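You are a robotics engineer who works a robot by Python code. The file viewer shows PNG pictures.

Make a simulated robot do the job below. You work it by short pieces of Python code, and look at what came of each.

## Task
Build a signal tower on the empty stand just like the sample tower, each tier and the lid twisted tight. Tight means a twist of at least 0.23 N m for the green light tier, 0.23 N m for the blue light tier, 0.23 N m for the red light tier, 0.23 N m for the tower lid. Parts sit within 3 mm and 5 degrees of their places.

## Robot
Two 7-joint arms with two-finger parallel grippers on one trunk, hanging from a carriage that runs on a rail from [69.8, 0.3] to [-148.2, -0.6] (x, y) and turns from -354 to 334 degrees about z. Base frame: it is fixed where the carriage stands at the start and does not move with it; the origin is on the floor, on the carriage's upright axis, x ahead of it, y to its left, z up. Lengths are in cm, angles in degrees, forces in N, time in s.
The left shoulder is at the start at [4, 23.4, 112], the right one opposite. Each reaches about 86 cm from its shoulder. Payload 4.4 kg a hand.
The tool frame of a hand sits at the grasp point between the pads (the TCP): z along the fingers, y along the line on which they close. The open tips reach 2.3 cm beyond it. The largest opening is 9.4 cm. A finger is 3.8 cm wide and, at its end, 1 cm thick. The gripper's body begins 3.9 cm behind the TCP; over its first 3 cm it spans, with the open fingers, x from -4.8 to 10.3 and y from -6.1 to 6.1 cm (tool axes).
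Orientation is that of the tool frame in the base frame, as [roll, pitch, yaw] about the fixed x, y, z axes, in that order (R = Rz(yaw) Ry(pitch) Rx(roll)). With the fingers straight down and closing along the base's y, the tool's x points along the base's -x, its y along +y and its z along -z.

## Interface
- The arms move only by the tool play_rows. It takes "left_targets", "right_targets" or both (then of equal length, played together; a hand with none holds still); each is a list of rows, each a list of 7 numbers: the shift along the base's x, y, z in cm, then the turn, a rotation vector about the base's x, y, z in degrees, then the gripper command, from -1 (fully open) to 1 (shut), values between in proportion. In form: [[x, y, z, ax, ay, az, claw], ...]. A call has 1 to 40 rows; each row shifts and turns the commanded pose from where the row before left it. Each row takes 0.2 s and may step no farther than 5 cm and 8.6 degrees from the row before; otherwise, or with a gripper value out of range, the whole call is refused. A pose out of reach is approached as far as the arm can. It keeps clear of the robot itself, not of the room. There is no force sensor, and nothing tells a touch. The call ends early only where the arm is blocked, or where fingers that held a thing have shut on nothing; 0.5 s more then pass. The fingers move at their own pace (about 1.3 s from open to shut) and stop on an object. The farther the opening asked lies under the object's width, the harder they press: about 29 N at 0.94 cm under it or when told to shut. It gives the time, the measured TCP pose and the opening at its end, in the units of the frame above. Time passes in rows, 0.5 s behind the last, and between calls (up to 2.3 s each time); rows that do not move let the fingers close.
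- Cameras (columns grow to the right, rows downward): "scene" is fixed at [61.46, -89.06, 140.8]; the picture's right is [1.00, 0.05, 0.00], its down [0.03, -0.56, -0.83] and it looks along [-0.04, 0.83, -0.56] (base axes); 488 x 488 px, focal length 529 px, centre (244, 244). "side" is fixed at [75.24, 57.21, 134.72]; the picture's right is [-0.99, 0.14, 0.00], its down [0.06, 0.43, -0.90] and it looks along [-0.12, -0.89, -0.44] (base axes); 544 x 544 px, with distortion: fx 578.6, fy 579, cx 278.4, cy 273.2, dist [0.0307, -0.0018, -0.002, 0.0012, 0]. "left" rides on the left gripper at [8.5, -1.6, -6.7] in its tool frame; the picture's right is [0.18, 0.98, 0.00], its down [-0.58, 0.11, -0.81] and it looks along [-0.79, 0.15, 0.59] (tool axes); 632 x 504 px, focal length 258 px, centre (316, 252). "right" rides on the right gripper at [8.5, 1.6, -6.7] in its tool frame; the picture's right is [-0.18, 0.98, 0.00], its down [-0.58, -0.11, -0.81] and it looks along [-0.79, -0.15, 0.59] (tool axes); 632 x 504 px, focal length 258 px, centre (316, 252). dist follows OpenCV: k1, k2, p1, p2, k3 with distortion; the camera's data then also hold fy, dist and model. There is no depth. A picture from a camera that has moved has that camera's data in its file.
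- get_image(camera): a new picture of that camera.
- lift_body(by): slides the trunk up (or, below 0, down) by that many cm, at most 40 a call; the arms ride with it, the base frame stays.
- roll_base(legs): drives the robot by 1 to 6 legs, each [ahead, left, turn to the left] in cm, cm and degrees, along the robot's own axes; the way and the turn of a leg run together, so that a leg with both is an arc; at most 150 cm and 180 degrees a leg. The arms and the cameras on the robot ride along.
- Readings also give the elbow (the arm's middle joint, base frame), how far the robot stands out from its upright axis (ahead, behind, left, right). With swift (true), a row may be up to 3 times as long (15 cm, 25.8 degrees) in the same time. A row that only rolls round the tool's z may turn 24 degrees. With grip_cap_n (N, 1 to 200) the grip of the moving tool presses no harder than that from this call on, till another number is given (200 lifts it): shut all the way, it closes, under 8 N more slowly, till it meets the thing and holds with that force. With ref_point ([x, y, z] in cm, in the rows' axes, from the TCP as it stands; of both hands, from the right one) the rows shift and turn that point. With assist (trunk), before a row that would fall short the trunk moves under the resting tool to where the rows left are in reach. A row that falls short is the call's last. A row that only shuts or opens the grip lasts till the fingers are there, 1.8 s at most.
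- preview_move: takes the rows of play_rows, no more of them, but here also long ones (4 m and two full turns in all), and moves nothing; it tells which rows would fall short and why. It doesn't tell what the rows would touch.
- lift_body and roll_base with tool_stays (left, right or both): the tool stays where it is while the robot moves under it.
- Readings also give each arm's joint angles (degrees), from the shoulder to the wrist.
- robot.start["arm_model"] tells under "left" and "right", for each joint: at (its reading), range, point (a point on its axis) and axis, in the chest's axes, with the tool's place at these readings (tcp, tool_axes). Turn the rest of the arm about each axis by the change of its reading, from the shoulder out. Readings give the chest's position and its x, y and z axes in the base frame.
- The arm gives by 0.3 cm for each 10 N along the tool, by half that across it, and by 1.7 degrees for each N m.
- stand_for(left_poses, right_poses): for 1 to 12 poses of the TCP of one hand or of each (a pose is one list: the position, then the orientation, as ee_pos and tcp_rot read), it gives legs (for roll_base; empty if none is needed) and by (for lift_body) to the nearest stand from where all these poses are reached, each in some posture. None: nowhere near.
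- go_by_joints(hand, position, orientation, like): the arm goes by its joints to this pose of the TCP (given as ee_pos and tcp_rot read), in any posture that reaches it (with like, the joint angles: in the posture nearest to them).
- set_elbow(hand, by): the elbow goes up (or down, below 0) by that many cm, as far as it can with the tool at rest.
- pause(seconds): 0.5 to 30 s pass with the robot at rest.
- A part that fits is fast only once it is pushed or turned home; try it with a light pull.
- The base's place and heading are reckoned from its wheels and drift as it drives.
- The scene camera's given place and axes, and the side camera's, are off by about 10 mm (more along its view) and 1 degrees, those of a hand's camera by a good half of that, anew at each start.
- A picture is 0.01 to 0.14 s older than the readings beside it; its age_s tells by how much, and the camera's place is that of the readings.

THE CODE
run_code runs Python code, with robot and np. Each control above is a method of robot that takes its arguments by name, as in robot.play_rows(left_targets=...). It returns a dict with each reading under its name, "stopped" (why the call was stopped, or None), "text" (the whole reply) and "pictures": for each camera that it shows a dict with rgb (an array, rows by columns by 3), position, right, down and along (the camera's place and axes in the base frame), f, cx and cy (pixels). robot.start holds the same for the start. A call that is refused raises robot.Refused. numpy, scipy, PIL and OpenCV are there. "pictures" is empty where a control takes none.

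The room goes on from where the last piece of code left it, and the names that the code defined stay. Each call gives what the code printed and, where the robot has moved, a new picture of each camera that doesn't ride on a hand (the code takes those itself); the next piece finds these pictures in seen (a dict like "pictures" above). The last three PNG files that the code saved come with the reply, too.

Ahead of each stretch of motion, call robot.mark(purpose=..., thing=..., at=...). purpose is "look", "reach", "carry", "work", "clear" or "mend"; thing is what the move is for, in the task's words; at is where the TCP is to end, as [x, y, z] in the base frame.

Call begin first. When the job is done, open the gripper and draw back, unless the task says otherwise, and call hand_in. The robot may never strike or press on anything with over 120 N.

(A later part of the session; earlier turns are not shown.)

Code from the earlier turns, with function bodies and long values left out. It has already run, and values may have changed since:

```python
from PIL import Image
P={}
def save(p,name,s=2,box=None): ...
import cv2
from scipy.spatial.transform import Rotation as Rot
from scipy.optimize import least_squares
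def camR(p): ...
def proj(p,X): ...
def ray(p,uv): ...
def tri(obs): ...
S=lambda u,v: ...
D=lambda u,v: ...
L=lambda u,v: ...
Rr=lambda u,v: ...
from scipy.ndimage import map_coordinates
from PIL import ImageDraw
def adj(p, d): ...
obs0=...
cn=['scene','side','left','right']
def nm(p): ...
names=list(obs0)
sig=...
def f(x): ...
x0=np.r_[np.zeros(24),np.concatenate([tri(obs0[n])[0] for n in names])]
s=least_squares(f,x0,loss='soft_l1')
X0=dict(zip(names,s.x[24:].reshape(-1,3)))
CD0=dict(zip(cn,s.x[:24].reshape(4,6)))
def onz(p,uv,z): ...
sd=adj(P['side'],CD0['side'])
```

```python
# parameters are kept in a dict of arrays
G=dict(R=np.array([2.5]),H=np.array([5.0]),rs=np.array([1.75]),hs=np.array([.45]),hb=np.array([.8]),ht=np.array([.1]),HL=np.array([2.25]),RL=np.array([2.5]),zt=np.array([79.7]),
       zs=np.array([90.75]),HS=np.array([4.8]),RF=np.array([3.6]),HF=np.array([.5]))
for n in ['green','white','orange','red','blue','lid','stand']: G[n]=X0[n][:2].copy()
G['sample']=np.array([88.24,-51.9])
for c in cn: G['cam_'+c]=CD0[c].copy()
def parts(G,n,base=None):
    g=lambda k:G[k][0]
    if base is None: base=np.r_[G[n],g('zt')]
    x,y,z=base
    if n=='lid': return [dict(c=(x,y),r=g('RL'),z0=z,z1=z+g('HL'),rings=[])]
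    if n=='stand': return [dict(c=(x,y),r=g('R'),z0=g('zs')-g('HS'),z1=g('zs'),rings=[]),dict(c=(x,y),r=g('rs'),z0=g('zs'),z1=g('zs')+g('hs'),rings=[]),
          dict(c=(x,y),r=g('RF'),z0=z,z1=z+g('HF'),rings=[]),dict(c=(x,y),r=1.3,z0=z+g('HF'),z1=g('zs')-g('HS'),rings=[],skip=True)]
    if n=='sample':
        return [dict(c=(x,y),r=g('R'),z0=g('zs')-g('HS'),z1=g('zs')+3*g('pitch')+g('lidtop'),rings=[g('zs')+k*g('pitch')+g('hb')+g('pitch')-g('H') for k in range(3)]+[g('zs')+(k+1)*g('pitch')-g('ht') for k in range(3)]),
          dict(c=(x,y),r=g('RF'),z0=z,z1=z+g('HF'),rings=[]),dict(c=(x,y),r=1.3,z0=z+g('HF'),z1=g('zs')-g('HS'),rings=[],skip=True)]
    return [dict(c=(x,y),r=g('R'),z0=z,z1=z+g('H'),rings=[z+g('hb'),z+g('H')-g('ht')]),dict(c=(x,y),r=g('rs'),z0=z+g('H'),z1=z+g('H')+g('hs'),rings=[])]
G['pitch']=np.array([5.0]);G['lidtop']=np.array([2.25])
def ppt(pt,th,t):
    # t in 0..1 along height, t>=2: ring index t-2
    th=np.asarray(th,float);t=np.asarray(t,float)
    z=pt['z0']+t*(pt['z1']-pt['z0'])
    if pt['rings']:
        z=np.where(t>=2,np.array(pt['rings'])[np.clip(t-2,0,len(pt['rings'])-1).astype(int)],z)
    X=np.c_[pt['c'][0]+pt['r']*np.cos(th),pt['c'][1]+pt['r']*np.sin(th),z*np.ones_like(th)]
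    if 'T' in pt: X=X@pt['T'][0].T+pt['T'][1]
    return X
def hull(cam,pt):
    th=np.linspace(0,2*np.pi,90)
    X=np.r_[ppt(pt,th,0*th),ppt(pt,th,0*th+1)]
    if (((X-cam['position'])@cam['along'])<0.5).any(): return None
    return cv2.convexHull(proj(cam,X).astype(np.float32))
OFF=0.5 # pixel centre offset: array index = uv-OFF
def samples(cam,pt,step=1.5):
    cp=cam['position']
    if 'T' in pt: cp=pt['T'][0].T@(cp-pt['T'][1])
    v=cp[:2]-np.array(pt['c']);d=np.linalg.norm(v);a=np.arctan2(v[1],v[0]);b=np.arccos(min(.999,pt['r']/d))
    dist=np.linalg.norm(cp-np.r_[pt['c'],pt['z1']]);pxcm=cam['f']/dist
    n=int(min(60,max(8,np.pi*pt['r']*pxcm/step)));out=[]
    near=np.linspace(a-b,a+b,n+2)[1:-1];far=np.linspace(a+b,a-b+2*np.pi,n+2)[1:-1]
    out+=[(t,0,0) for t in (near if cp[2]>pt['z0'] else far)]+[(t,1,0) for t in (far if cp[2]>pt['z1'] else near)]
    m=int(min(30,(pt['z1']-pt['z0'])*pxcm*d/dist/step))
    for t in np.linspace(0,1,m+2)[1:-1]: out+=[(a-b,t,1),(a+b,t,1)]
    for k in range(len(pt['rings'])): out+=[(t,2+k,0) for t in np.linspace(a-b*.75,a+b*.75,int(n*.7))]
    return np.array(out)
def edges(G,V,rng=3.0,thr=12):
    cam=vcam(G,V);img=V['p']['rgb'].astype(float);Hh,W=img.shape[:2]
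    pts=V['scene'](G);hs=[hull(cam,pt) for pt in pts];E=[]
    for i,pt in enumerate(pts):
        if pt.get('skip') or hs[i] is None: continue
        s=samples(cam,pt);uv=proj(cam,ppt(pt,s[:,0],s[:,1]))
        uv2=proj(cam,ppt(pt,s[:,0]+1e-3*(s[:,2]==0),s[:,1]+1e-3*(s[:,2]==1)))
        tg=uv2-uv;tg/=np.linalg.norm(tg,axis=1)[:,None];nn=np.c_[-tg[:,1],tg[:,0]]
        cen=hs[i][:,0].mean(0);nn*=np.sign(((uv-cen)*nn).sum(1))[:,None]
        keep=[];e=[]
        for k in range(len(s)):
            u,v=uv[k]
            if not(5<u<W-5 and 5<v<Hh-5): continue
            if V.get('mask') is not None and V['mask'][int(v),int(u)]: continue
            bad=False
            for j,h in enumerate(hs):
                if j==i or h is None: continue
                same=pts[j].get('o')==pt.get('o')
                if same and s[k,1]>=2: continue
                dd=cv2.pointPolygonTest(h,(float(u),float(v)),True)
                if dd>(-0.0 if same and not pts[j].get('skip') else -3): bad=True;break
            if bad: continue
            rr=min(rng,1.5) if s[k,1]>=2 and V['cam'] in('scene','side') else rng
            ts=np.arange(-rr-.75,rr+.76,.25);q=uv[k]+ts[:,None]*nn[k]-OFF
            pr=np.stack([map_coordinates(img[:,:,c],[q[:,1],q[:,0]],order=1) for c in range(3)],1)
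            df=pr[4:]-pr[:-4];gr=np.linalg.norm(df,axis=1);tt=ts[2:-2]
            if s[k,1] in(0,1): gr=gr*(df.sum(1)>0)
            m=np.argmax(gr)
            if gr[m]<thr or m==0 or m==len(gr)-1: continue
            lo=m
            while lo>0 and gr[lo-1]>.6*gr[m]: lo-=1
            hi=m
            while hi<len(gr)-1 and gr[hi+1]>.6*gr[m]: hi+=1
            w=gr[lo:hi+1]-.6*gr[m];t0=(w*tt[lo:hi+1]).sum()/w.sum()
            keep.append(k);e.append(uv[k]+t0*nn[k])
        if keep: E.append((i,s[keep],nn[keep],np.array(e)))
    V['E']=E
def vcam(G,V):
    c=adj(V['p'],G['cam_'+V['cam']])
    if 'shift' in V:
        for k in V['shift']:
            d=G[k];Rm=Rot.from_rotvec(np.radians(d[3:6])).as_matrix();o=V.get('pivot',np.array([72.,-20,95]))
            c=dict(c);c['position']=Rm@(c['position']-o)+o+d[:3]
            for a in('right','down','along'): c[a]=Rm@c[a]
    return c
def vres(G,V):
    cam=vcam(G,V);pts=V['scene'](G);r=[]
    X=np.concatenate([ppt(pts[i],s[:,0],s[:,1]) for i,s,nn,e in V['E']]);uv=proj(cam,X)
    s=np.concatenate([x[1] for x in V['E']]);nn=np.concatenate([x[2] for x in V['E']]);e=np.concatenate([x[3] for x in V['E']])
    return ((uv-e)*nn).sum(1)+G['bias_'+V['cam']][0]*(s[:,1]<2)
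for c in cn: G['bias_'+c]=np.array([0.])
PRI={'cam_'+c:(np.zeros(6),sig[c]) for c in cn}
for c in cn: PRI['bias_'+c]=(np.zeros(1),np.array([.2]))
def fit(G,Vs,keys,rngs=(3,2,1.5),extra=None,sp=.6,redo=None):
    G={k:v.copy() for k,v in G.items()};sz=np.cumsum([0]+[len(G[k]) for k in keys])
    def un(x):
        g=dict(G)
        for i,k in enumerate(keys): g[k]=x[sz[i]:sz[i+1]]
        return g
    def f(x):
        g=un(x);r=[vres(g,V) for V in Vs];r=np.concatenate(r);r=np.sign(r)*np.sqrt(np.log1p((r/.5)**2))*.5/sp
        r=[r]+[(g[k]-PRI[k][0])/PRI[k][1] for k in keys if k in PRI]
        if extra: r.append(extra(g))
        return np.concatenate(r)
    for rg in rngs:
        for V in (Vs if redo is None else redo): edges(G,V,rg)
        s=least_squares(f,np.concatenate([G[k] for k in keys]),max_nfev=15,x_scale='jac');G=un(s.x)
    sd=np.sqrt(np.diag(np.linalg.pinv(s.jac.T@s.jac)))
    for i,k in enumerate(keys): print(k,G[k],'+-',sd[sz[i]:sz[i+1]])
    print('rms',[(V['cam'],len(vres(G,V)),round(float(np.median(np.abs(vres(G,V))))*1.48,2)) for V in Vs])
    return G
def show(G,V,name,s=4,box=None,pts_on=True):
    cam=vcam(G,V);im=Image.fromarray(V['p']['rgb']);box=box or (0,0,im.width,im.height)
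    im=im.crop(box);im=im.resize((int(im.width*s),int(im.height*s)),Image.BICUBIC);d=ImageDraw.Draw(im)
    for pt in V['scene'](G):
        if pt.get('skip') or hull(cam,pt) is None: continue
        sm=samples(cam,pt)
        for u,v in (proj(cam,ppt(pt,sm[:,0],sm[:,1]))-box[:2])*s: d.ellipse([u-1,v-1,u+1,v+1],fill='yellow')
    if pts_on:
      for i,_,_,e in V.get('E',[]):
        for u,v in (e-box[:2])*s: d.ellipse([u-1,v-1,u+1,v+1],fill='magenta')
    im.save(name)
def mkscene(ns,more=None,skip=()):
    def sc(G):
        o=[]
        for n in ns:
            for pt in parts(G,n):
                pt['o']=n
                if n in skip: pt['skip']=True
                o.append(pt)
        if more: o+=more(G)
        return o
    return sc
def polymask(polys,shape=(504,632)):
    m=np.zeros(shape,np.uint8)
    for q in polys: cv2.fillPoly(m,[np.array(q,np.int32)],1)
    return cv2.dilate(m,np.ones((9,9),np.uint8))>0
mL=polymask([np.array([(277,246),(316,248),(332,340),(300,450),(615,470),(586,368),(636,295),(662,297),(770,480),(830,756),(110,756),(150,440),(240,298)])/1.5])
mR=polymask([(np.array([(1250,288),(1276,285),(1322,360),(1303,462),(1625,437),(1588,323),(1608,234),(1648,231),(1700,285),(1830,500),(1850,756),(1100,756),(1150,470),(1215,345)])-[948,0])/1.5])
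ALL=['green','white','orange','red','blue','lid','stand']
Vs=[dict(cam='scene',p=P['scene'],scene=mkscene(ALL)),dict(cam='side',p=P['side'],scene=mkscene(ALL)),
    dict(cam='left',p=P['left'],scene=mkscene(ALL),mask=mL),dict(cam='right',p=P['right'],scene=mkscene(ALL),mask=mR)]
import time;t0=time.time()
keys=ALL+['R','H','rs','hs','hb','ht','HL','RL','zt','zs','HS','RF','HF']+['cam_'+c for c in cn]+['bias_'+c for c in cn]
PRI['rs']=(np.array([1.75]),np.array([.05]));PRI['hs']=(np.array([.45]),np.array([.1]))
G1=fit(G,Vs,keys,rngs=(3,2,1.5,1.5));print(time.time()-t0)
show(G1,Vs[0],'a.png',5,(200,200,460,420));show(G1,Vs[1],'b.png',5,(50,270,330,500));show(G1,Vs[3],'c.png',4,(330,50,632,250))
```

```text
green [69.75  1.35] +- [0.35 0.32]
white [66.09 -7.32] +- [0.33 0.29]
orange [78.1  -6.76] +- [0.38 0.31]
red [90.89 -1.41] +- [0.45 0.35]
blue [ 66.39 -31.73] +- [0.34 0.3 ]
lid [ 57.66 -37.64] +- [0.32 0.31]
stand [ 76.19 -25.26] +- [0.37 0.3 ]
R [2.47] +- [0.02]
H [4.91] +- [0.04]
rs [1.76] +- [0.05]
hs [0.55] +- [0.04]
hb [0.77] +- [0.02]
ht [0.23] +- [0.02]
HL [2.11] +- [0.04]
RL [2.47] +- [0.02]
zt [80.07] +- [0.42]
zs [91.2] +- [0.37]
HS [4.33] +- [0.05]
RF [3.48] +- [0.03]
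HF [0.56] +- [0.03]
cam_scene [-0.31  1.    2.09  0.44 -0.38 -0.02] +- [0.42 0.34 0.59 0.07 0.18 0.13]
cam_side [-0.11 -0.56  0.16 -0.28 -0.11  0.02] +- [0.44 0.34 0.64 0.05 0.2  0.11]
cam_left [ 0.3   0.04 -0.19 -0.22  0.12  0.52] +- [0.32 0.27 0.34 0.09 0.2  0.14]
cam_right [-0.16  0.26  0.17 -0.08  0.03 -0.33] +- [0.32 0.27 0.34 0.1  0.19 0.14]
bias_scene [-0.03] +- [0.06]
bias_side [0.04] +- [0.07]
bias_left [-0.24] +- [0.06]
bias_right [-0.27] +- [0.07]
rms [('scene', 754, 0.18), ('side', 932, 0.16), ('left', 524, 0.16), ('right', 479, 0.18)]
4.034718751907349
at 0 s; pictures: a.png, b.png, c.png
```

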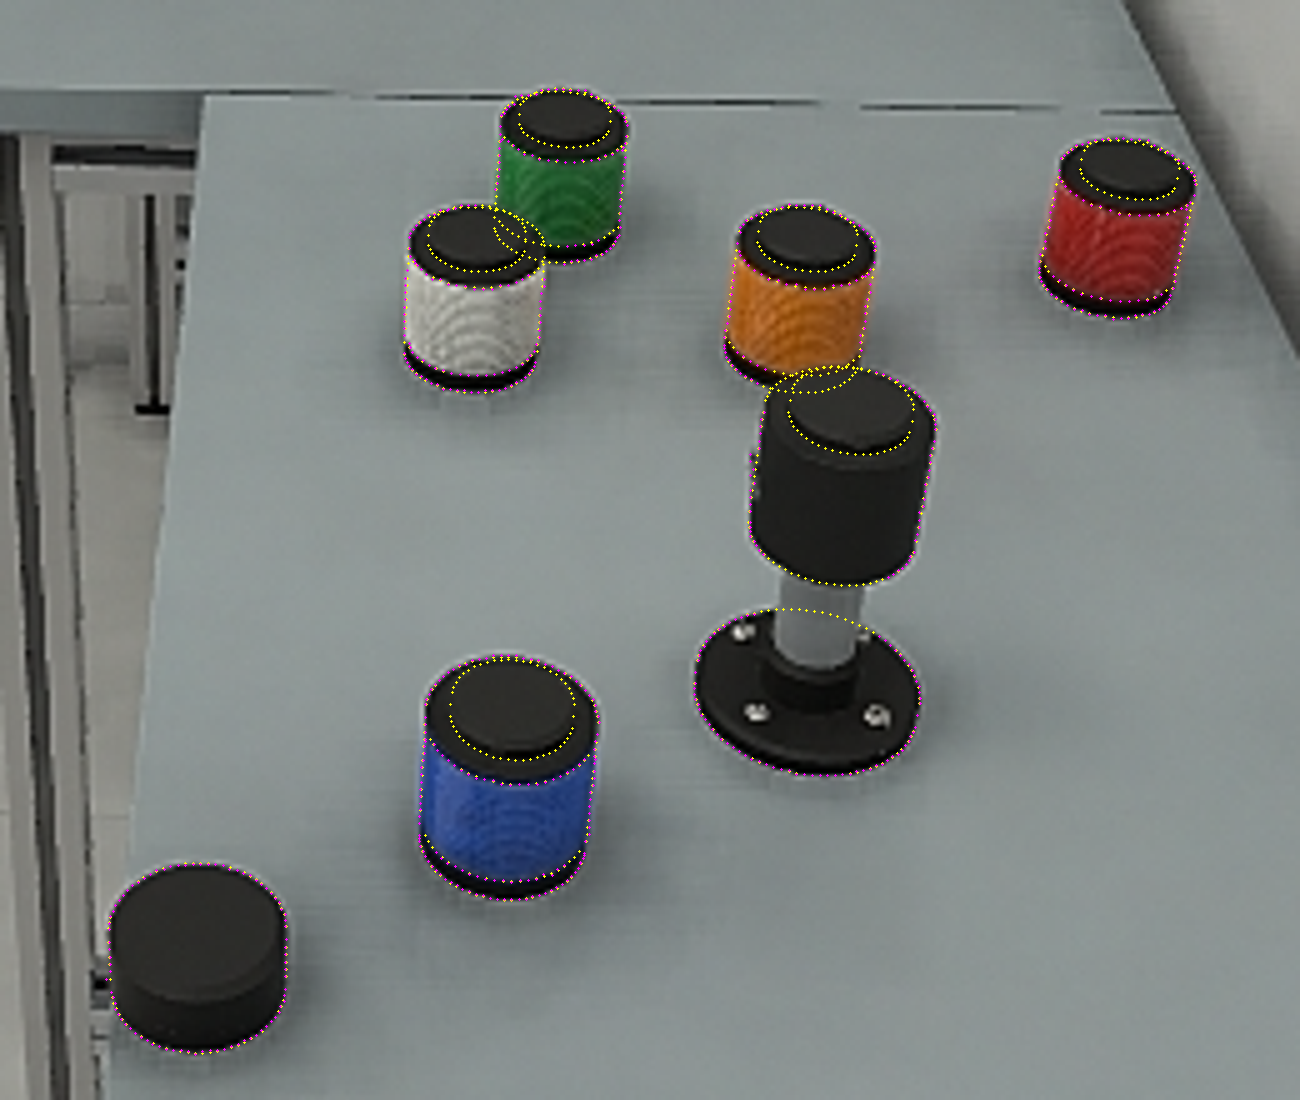

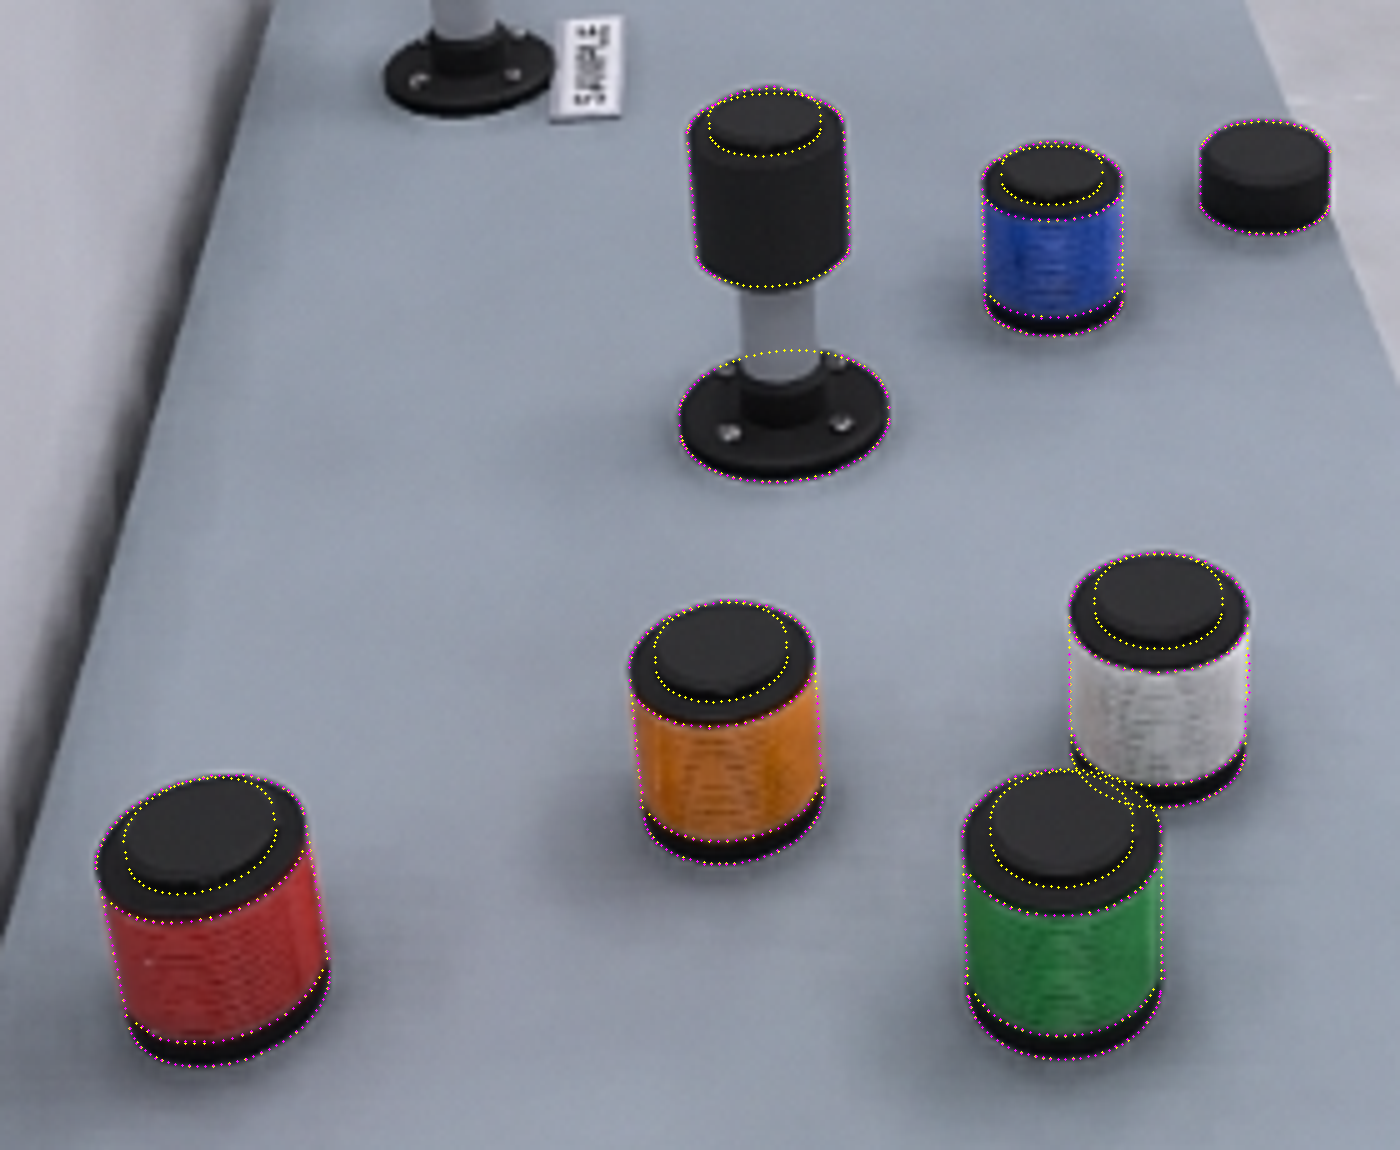

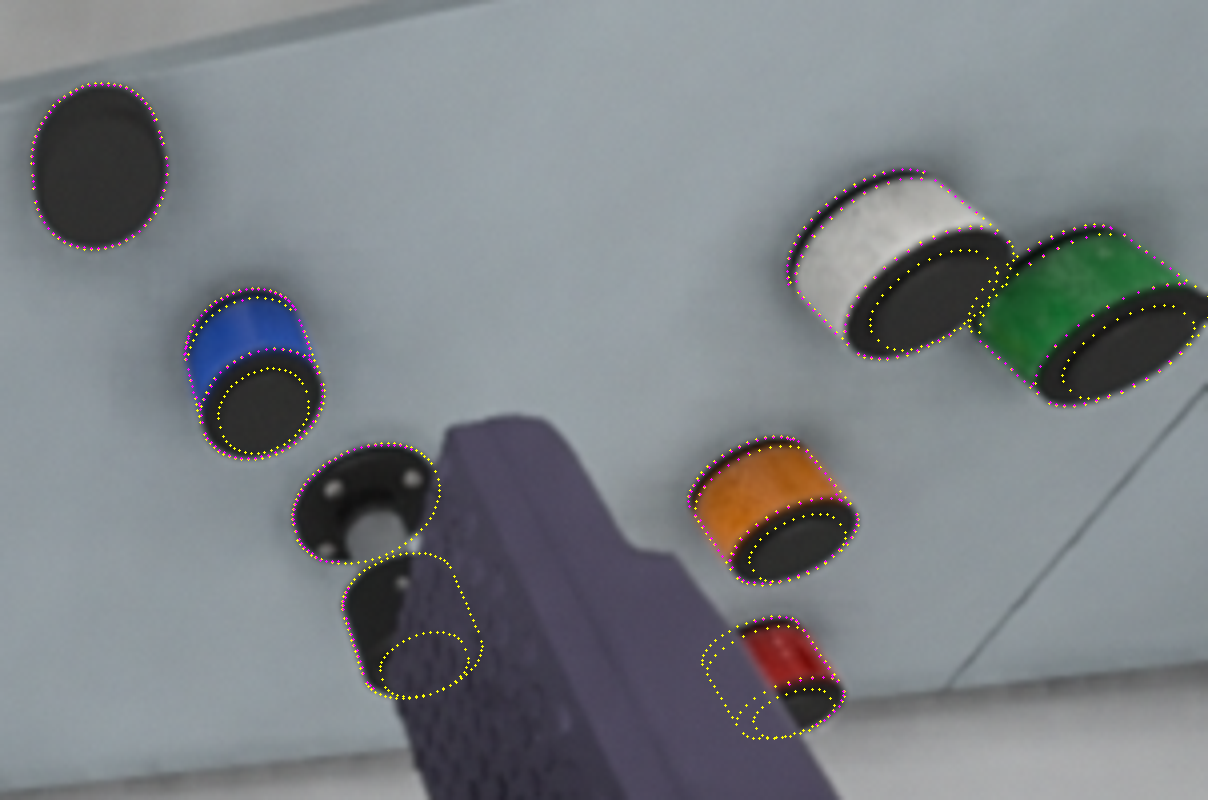

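```python
G1['pitch']=np.array([4.91]);G1['lidtop']=np.array([2.1])
sd=vcam(G1,Vs[1]);G1['sample']=onz(sd,np.array([360,711])/2.5,80.5)[:2]
Vsm=[dict(cam='side',p=P['side'],scene=mkscene(['sample'])),dict(cam='right',p=P['right'],scene=mkscene(['sample']),mask=mR)]
G1=fit(G1,Vsm,['sample','pitch','lidtop'],rngs=(3,2,1.5))
show(G1,Vsm[0],'c.png',8,(100,135,190,305))
poses=[[69.75,1.35,83.4,180,0,180],[66.4,-31.7,83.4,180,0,180],[90.9,-1.4,83.4,180,0,180],[57.7,-37.6,82.8,180,0,180],[76.2,-25.3,94.5,180,0,180],[76.2,-25.3,112,180,0,180]]
print(robot.stand_for(right_poses=poses)['text'])
save(P['scene'],'a.png',5,(40,0,240,230));save(P['side'],'b.png',6,(310,0,480,140))
sc=vcam(G1,Vs[0])
def ony(p,uv,y):
    d=ray(p,uv);return p['position']+d*(y-p['position'][1])/d[1]
for uv in [(467,250),(460,195),(417,140),(215,160)]: print(uv,ony(sc,np.array(uv)/2.5,-41.4),ony(sc,np.array(uv)/2.5,-39.4))
```

```text
sample [ 88.34 -52.17] +- [0.01 0.02]
pitch [5.] +- [0.01]
lidtop [2.33] +- [0.03]
rms [('side', 260, 0.23), ('right', 137, 0.3)]
legs: [[22.13, 0.08, 0.0], [0.0, 0.0, 30.0]]
by: 0.0
(467, 250) [ 53.47 -41.4  123.52] [ 53.14 -39.4  122.86]
(460, 195) [ 53.34 -41.4  125.48] [ 53.01 -39.4  124.9 ]
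(417, 140) [ 51.98 -41.4  127.34] [ 51.58 -39.4  126.85]
(215, 160) [ 44.8  -41.4  126.59] [ 44.09 -39.4  126.07]
at 0 s; pictures: scene, side, c.png, a.png, b.png
```

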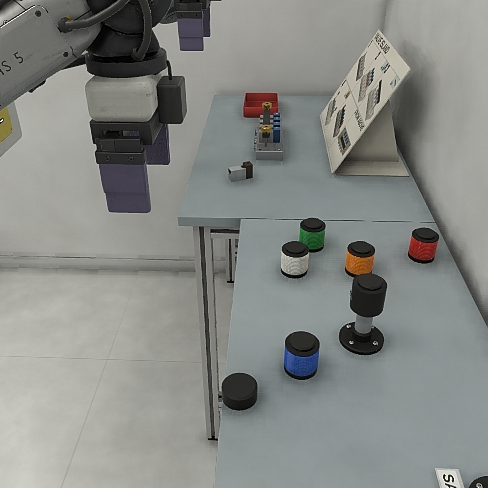

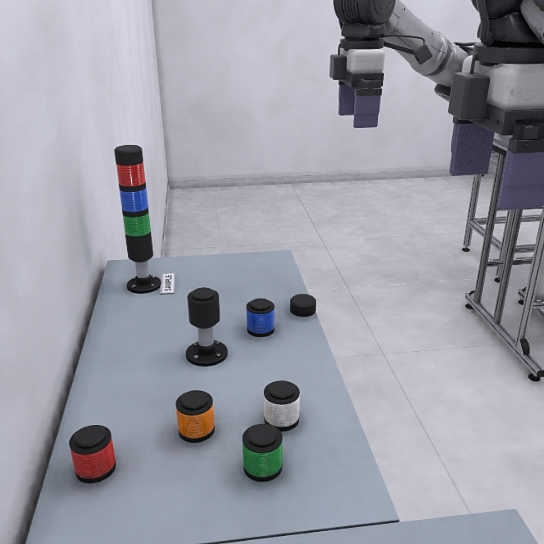

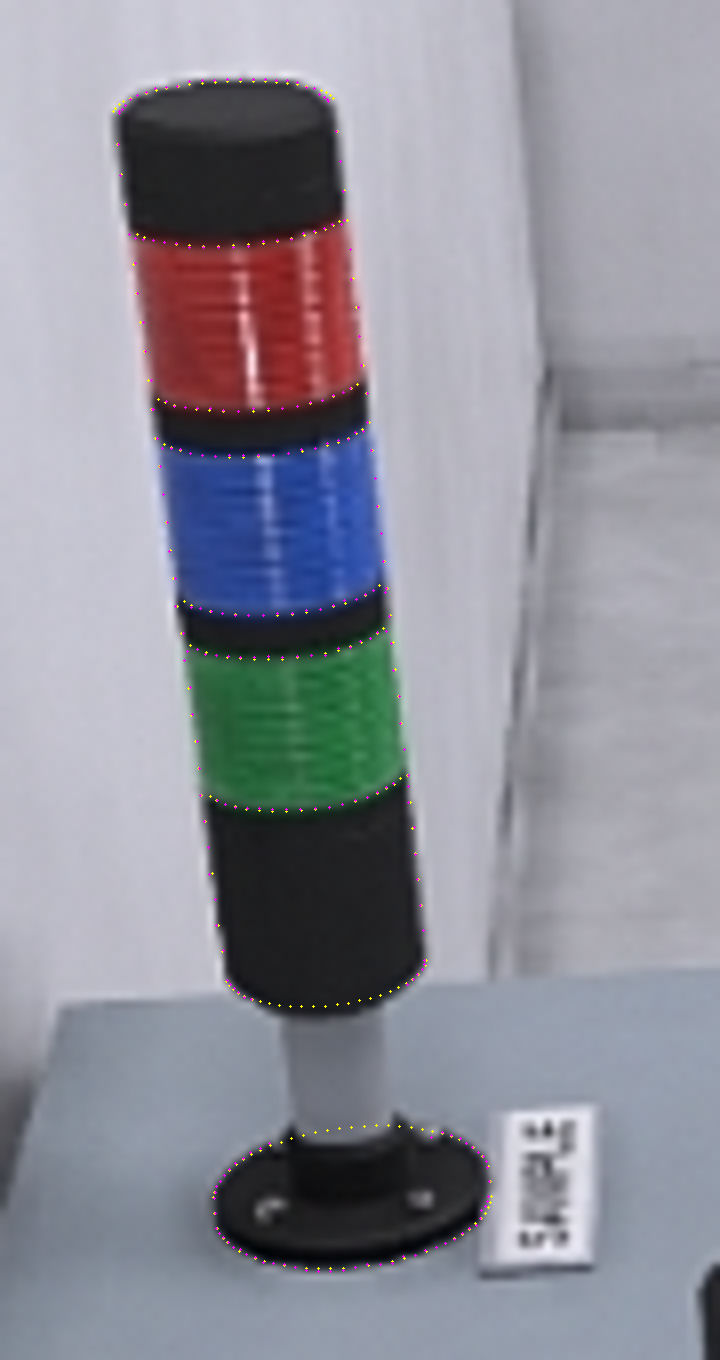

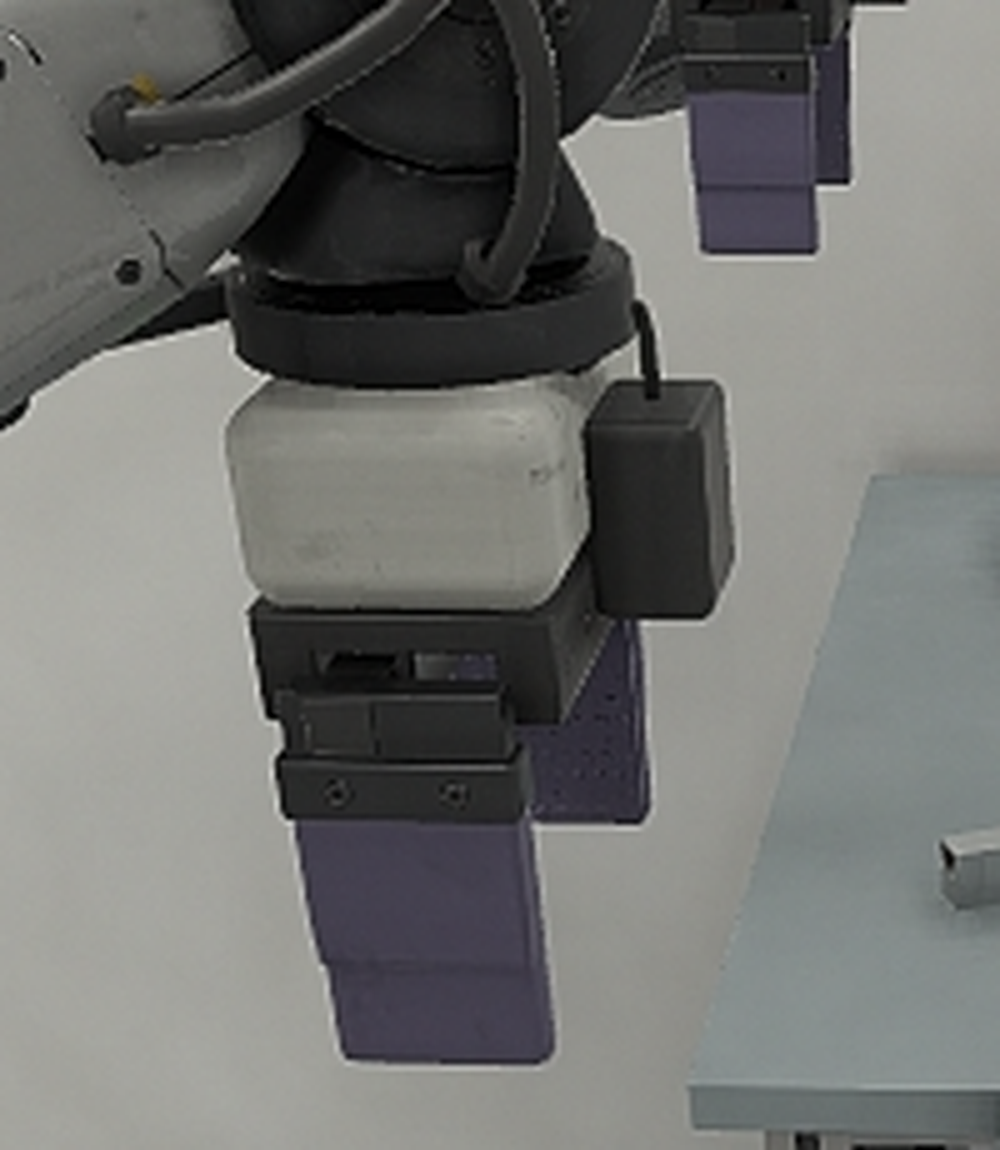

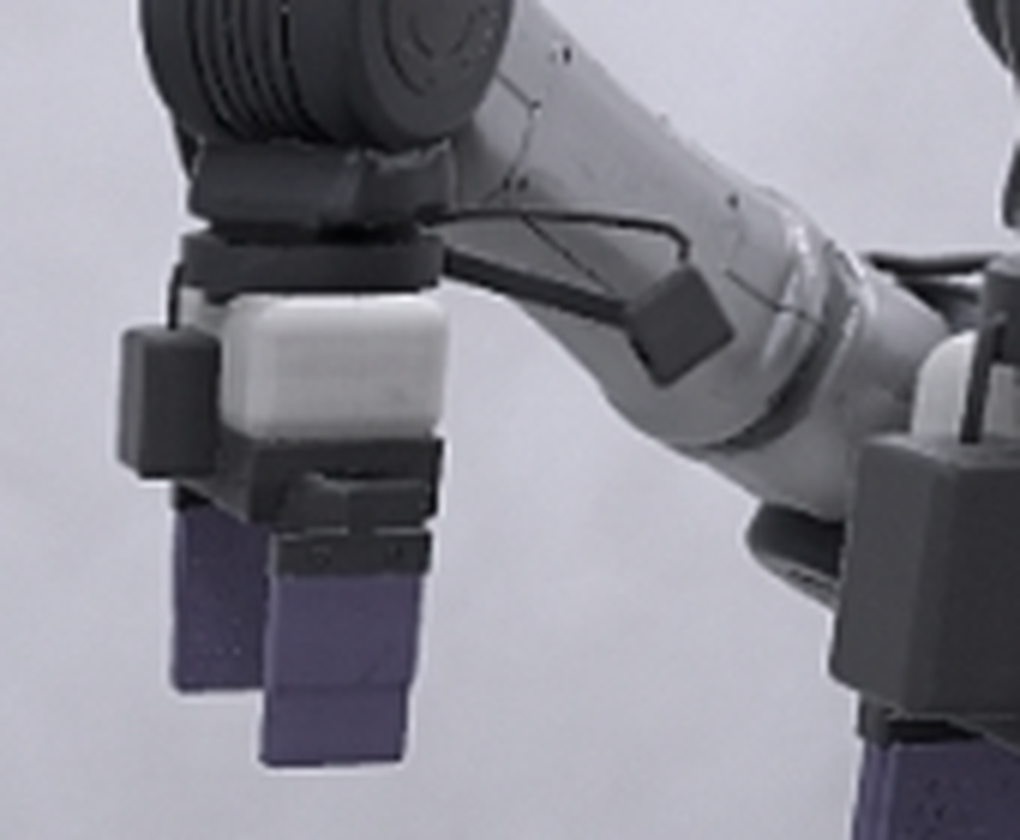

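```python
robot.mark(purpose='reach',thing='green light tier',at=[69.8,1.4,83.5])
r=robot.roll_base(legs=[[22,0.08,0],[0,0,30]]);print(r['text']);last=r
def pics(cs=('right','scene','side')): return {c:robot.get_image(camera=c)['pictures'][c] for c in cs}
P1=pics(cn)
save(np.hstack([P1['left']['rgb'],P1['right']['rgb']]),'hands0.png',1.5)
```

```text
t: 3.0
left_ee_pos: [60.04, 29.11, 119.97]
left_tcp_rot: [180.0, 0.0, -150.1]
left_grip_width: 9.4
left_joint angles: [103.6, 20.9, -68.1, 93.7, 105.8, -115.1, 78.8]
left_elbow: [38.57, 49.42, 121.55]
right_ee_pos: [84.2, -11.82, 116.78]
right_tcp_rot: [-179.9, -0.1, -150.0]
right_grip_width: 9.39
right_joint angles: [108.9, 63.6, -80.6, 95.4, 101.7, -115.3, 35.0]
right_elbow: [69.05, -37.25, 118.96]
trunk travel left (down, up): [-25.7, 51.3]
robot x, y, heading: [22.02, 0.16, 30.0]
stands out: [53.4, 9.4, 41.8, 62.7]
chest position: [22.01, 0.16, 111.97]
chest axes: [[0.8666, 0.499, 0.0001], [-0.499, 0.8666, 0.0007], [0.0002, -0.0007, 1.0]]
at 3 s; pictures: scene, side, hands0.png
```

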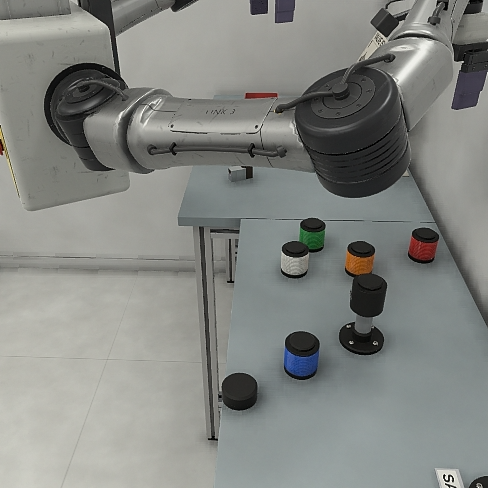

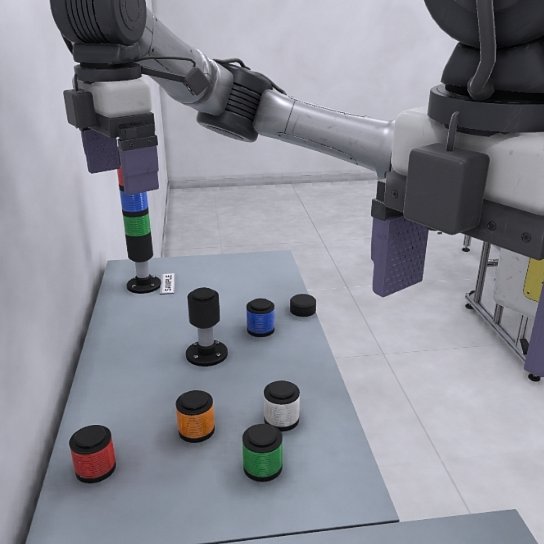

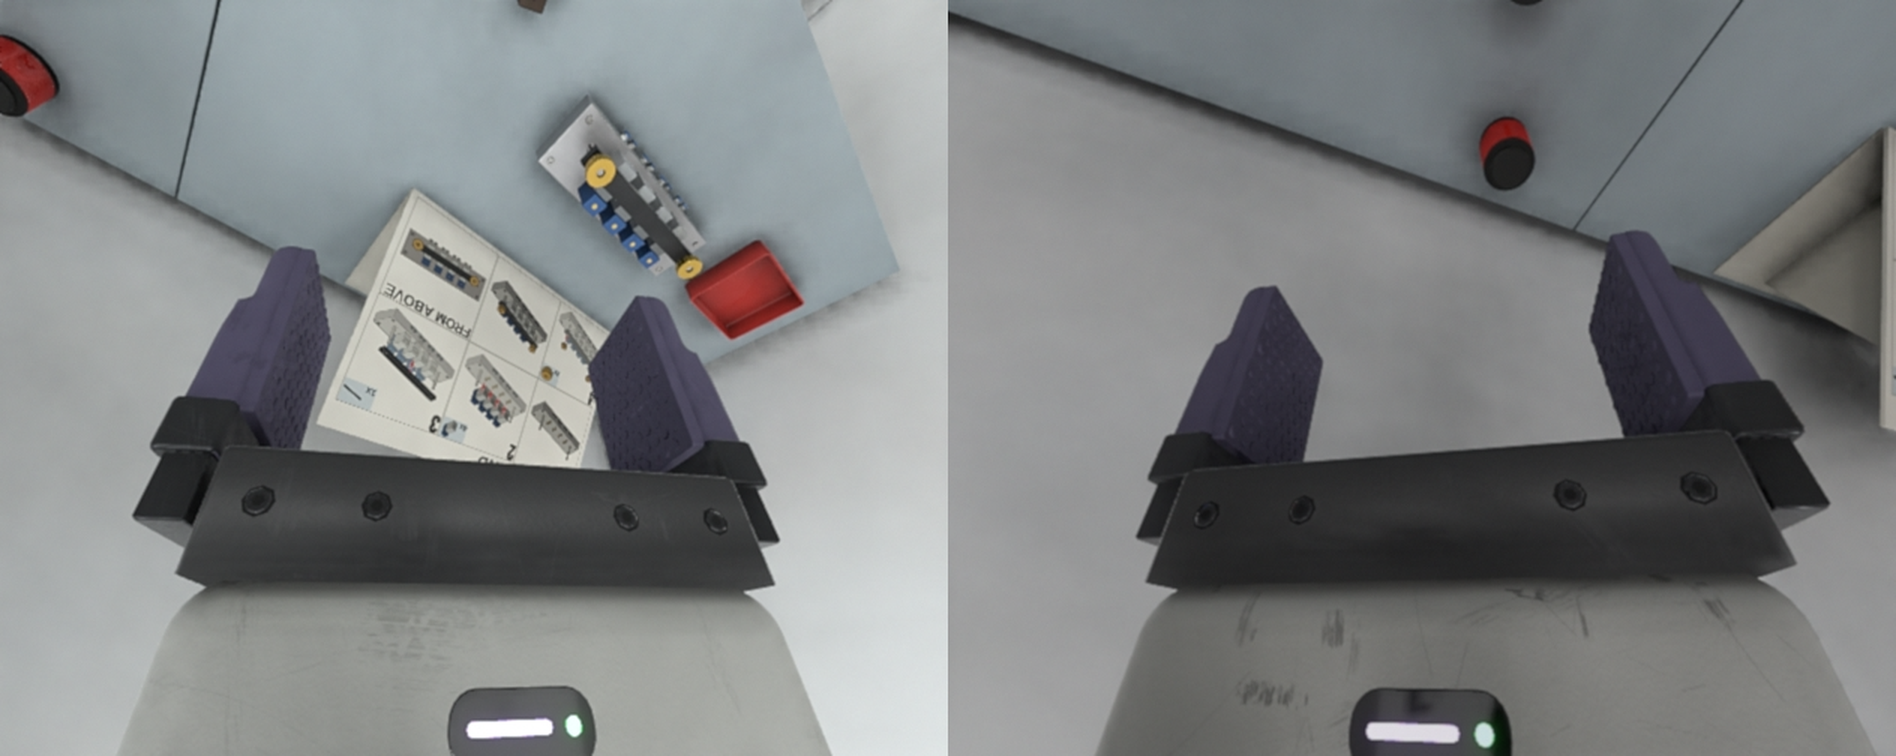

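```python
from scipy.interpolate import PchipInterpolator, CubicSpline
def Rtool(rot): return Rot.from_euler('xyz',rot,degrees=True).as_matrix()
cmd=np.array([84.2,-11.82,116.82,210.0])
def mkrows(way,claw,vmax=3.6,wmax=8.2,start=None,nmin=2,blend=True):
    W=np.array([cmd if start is None else start]+list(way),float)
    cost=lambda d:np.maximum(np.linalg.norm(d[:,:3],axis=1)/vmax,np.abs(d[:,3])/wmax)
    s=np.r_[0,np.cumsum(cost(np.diff(W,axis=0))+1e-6)]
    Q=PchipInterpolator(s,W)(np.linspace(0,s[-1],600));s2=np.r_[0,np.cumsum(cost(np.diff(Q,axis=0))+1e-9)]
    n=nmin
    while True:
        w=np.minimum(1,np.minimum(np.arange(1,n+1),np.arange(n,0,-1))/2.6)
        if w.sum()>=s2[-1]:break
        n+=1
    t=np.r_[0,np.cumsum(w)]/w.sum()*s2[-1]
    Z=np.stack([np.interp(t,s2,Q[:,i]) for i in range(4)],1);d=np.diff(Z,axis=0)
    return [[float(a) for a in (*x[:3],0,0,x[3],claw)] for x in d]
def brief(r):
    print('t',r['t'],'stop',r['stopped'],'| pos',r['right_ee_pos'],'rot',r['right_tcp_rot'],'w',r['right_grip_width'],'| cmd',cmd,(cmd[3]+180)%360-180)
    print('  joints',r['right_joint angles'],'elbow',r['right_elbow'],'chest',r['chest position'])
def play(rows,**k):
    global cmd,last
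    r=robot.play_rows(right_targets=rows,**k);a=np.array(rows).sum(0);cmd=cmd+np.r_[a[:3],a[5]];last=r;brief(r)
    if r['stopped']: print(r['text'])
    return r
def go(way,claw,cap=None,**k):
    return play(mkrows(way,claw,**k),**({'grip_cap_n':cap} if cap else {}))
rows=mkrows([[69.8,1.3,93,260]],-1)
pv=robot.preview_move(right_targets=rows);print(len(rows),pv)
```

```text
11 {'stopped': None, 'text': 'every row is in reach', 'every row is in reach': '', 'pictures': {}}
at 3 s; pictures: scene, side
```

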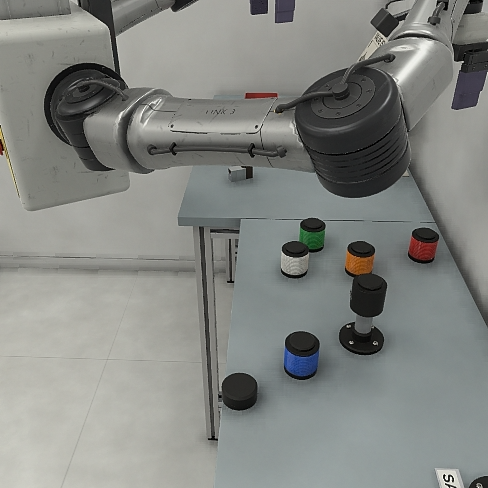

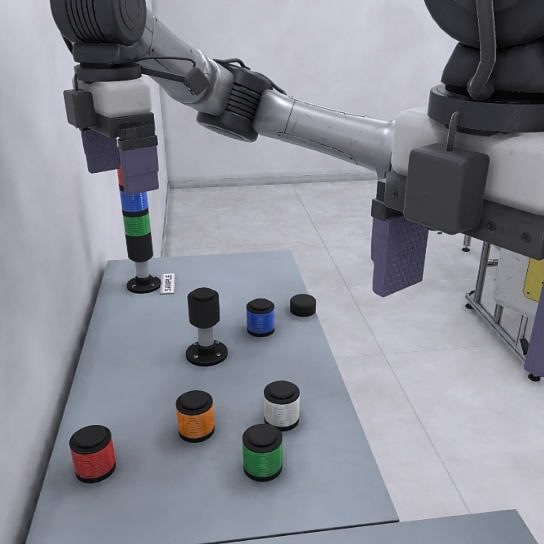

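```python
robot.mark(purpose='reach',thing='green light tier',at=[69.8,1.4,83.5])
r=robot.lift_body(by=18,tool_stays='right');brief(r);last=r
cmd=np.r_[r['right_ee_pos'],r['right_tcp_rot'][2]%360]
rows=mkrows([[69.8,1.3,93,260]],-1)
pv=robot.preview_move(right_targets=rows);print(pv['text'])
if r['right_elbow'][2]>118 and not r['stopped']:
    r=play(rows);P2=pics();r2=r
    save(P2['right'],'a.png',2)
```

```text
t 6.2 stop None | pos [84.1, -11.97, 116.91] rot [-179.9, 0.0, -150.0] w 9.39 | cmd [ 84.2  -11.82 116.82 210.  ] -150.0
  joints [92.4, 70.3, -88.0, 105.6, 91.9, -93.9, 35.4] elbow [67.82, -40.06, 130.92] chest [22.11, -0.0, 129.94]
every row is in reach
t 8.9 stop None | pos [69.68, 1.45, 92.85] rot [-179.7, -0.3, -100.0] w 9.39 | cmd [ 69.8   1.3  93.  260. ] -100.0
  joints [71.1, 49.9, -102.6, 114.5, 66.4, -71.5, 19.9] elbow [71.94, -28.96, 120.89] chest [22.09, -0.0, 129.91]
at 9 s; pictures: scene, side, a.png
```

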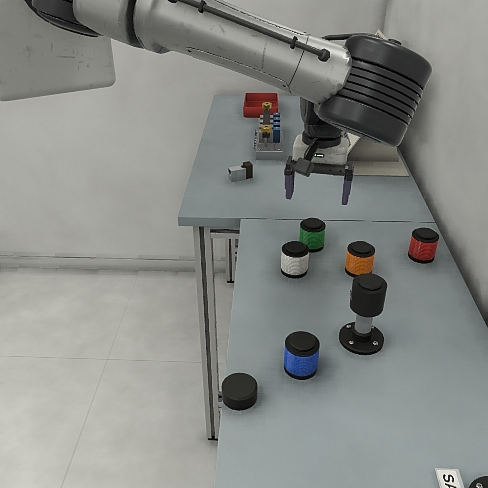

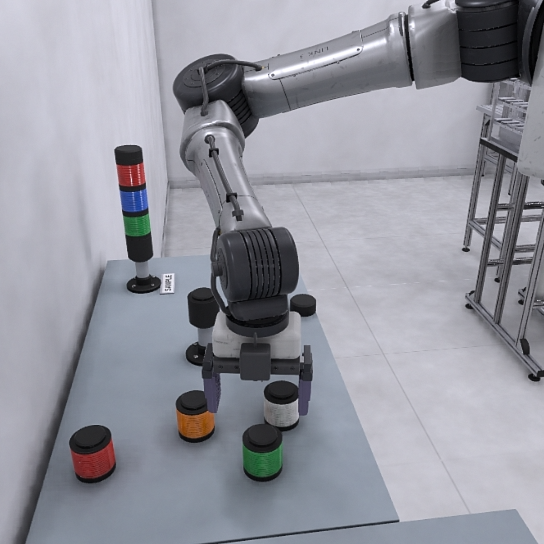

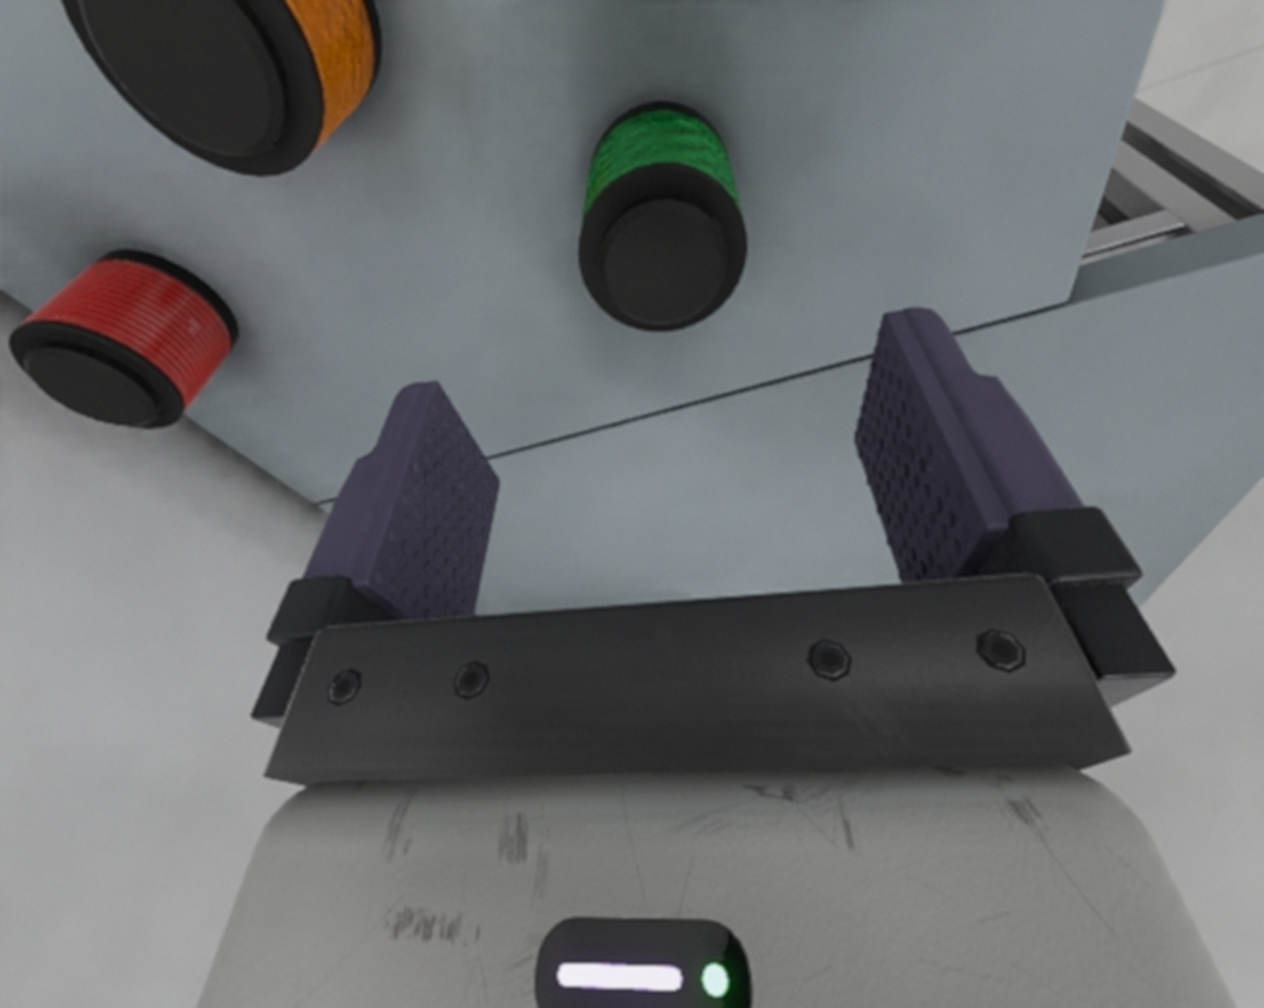

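```python
def tpose(r): return Rtool(r['right_tcp_rot']),np.array(r['right_ee_pos'])
def fingerlines(w):
    Ls=[]
    for sy in(-1,1):
        a,b=sy*w/2,sy*(w/2+1.0)
        c=[(1.9,a),(1.9,b),(-1.9,b),(-1.9,a)]
        for i in range(4):
            Ls.append([(*c[i],2.3),(*c[(i+1)%4],2.3)]);Ls.append([(*c[i],2.3),(*c[i],0.5)])
    return np.array(Ls)
def showf(G,c,p,r,name,s,box):
    cam=adj(p,G['cam_'+c]);R,t=tpose(r)
    im=Image.fromarray(p['rgb']).crop(box);im=im.resize((int(im.width*s),int(im.height*s)),Image.BICUBIC);d=ImageDraw.Draw(im)
    for l in fingerlines(r['right_grip_width']):
        uv=(proj(cam,l@R.T+t)-box[:2])*s;d.line([tuple(uv[0]),tuple(uv[1])],fill='yellow')
    im.save(name)
showf(G1,'scene',P2['scene'],r2,'a.png',14,(275,150,365,215))
showf(G1,'side',P2['side'],r2,'b.png',10,(190,340,325,425))
showf(G1,'right',P2['right'],r2,'c.png',3,(110,130,610,410))
```

```text
at 9 s; pictures: a.png, b.png, c.png
```

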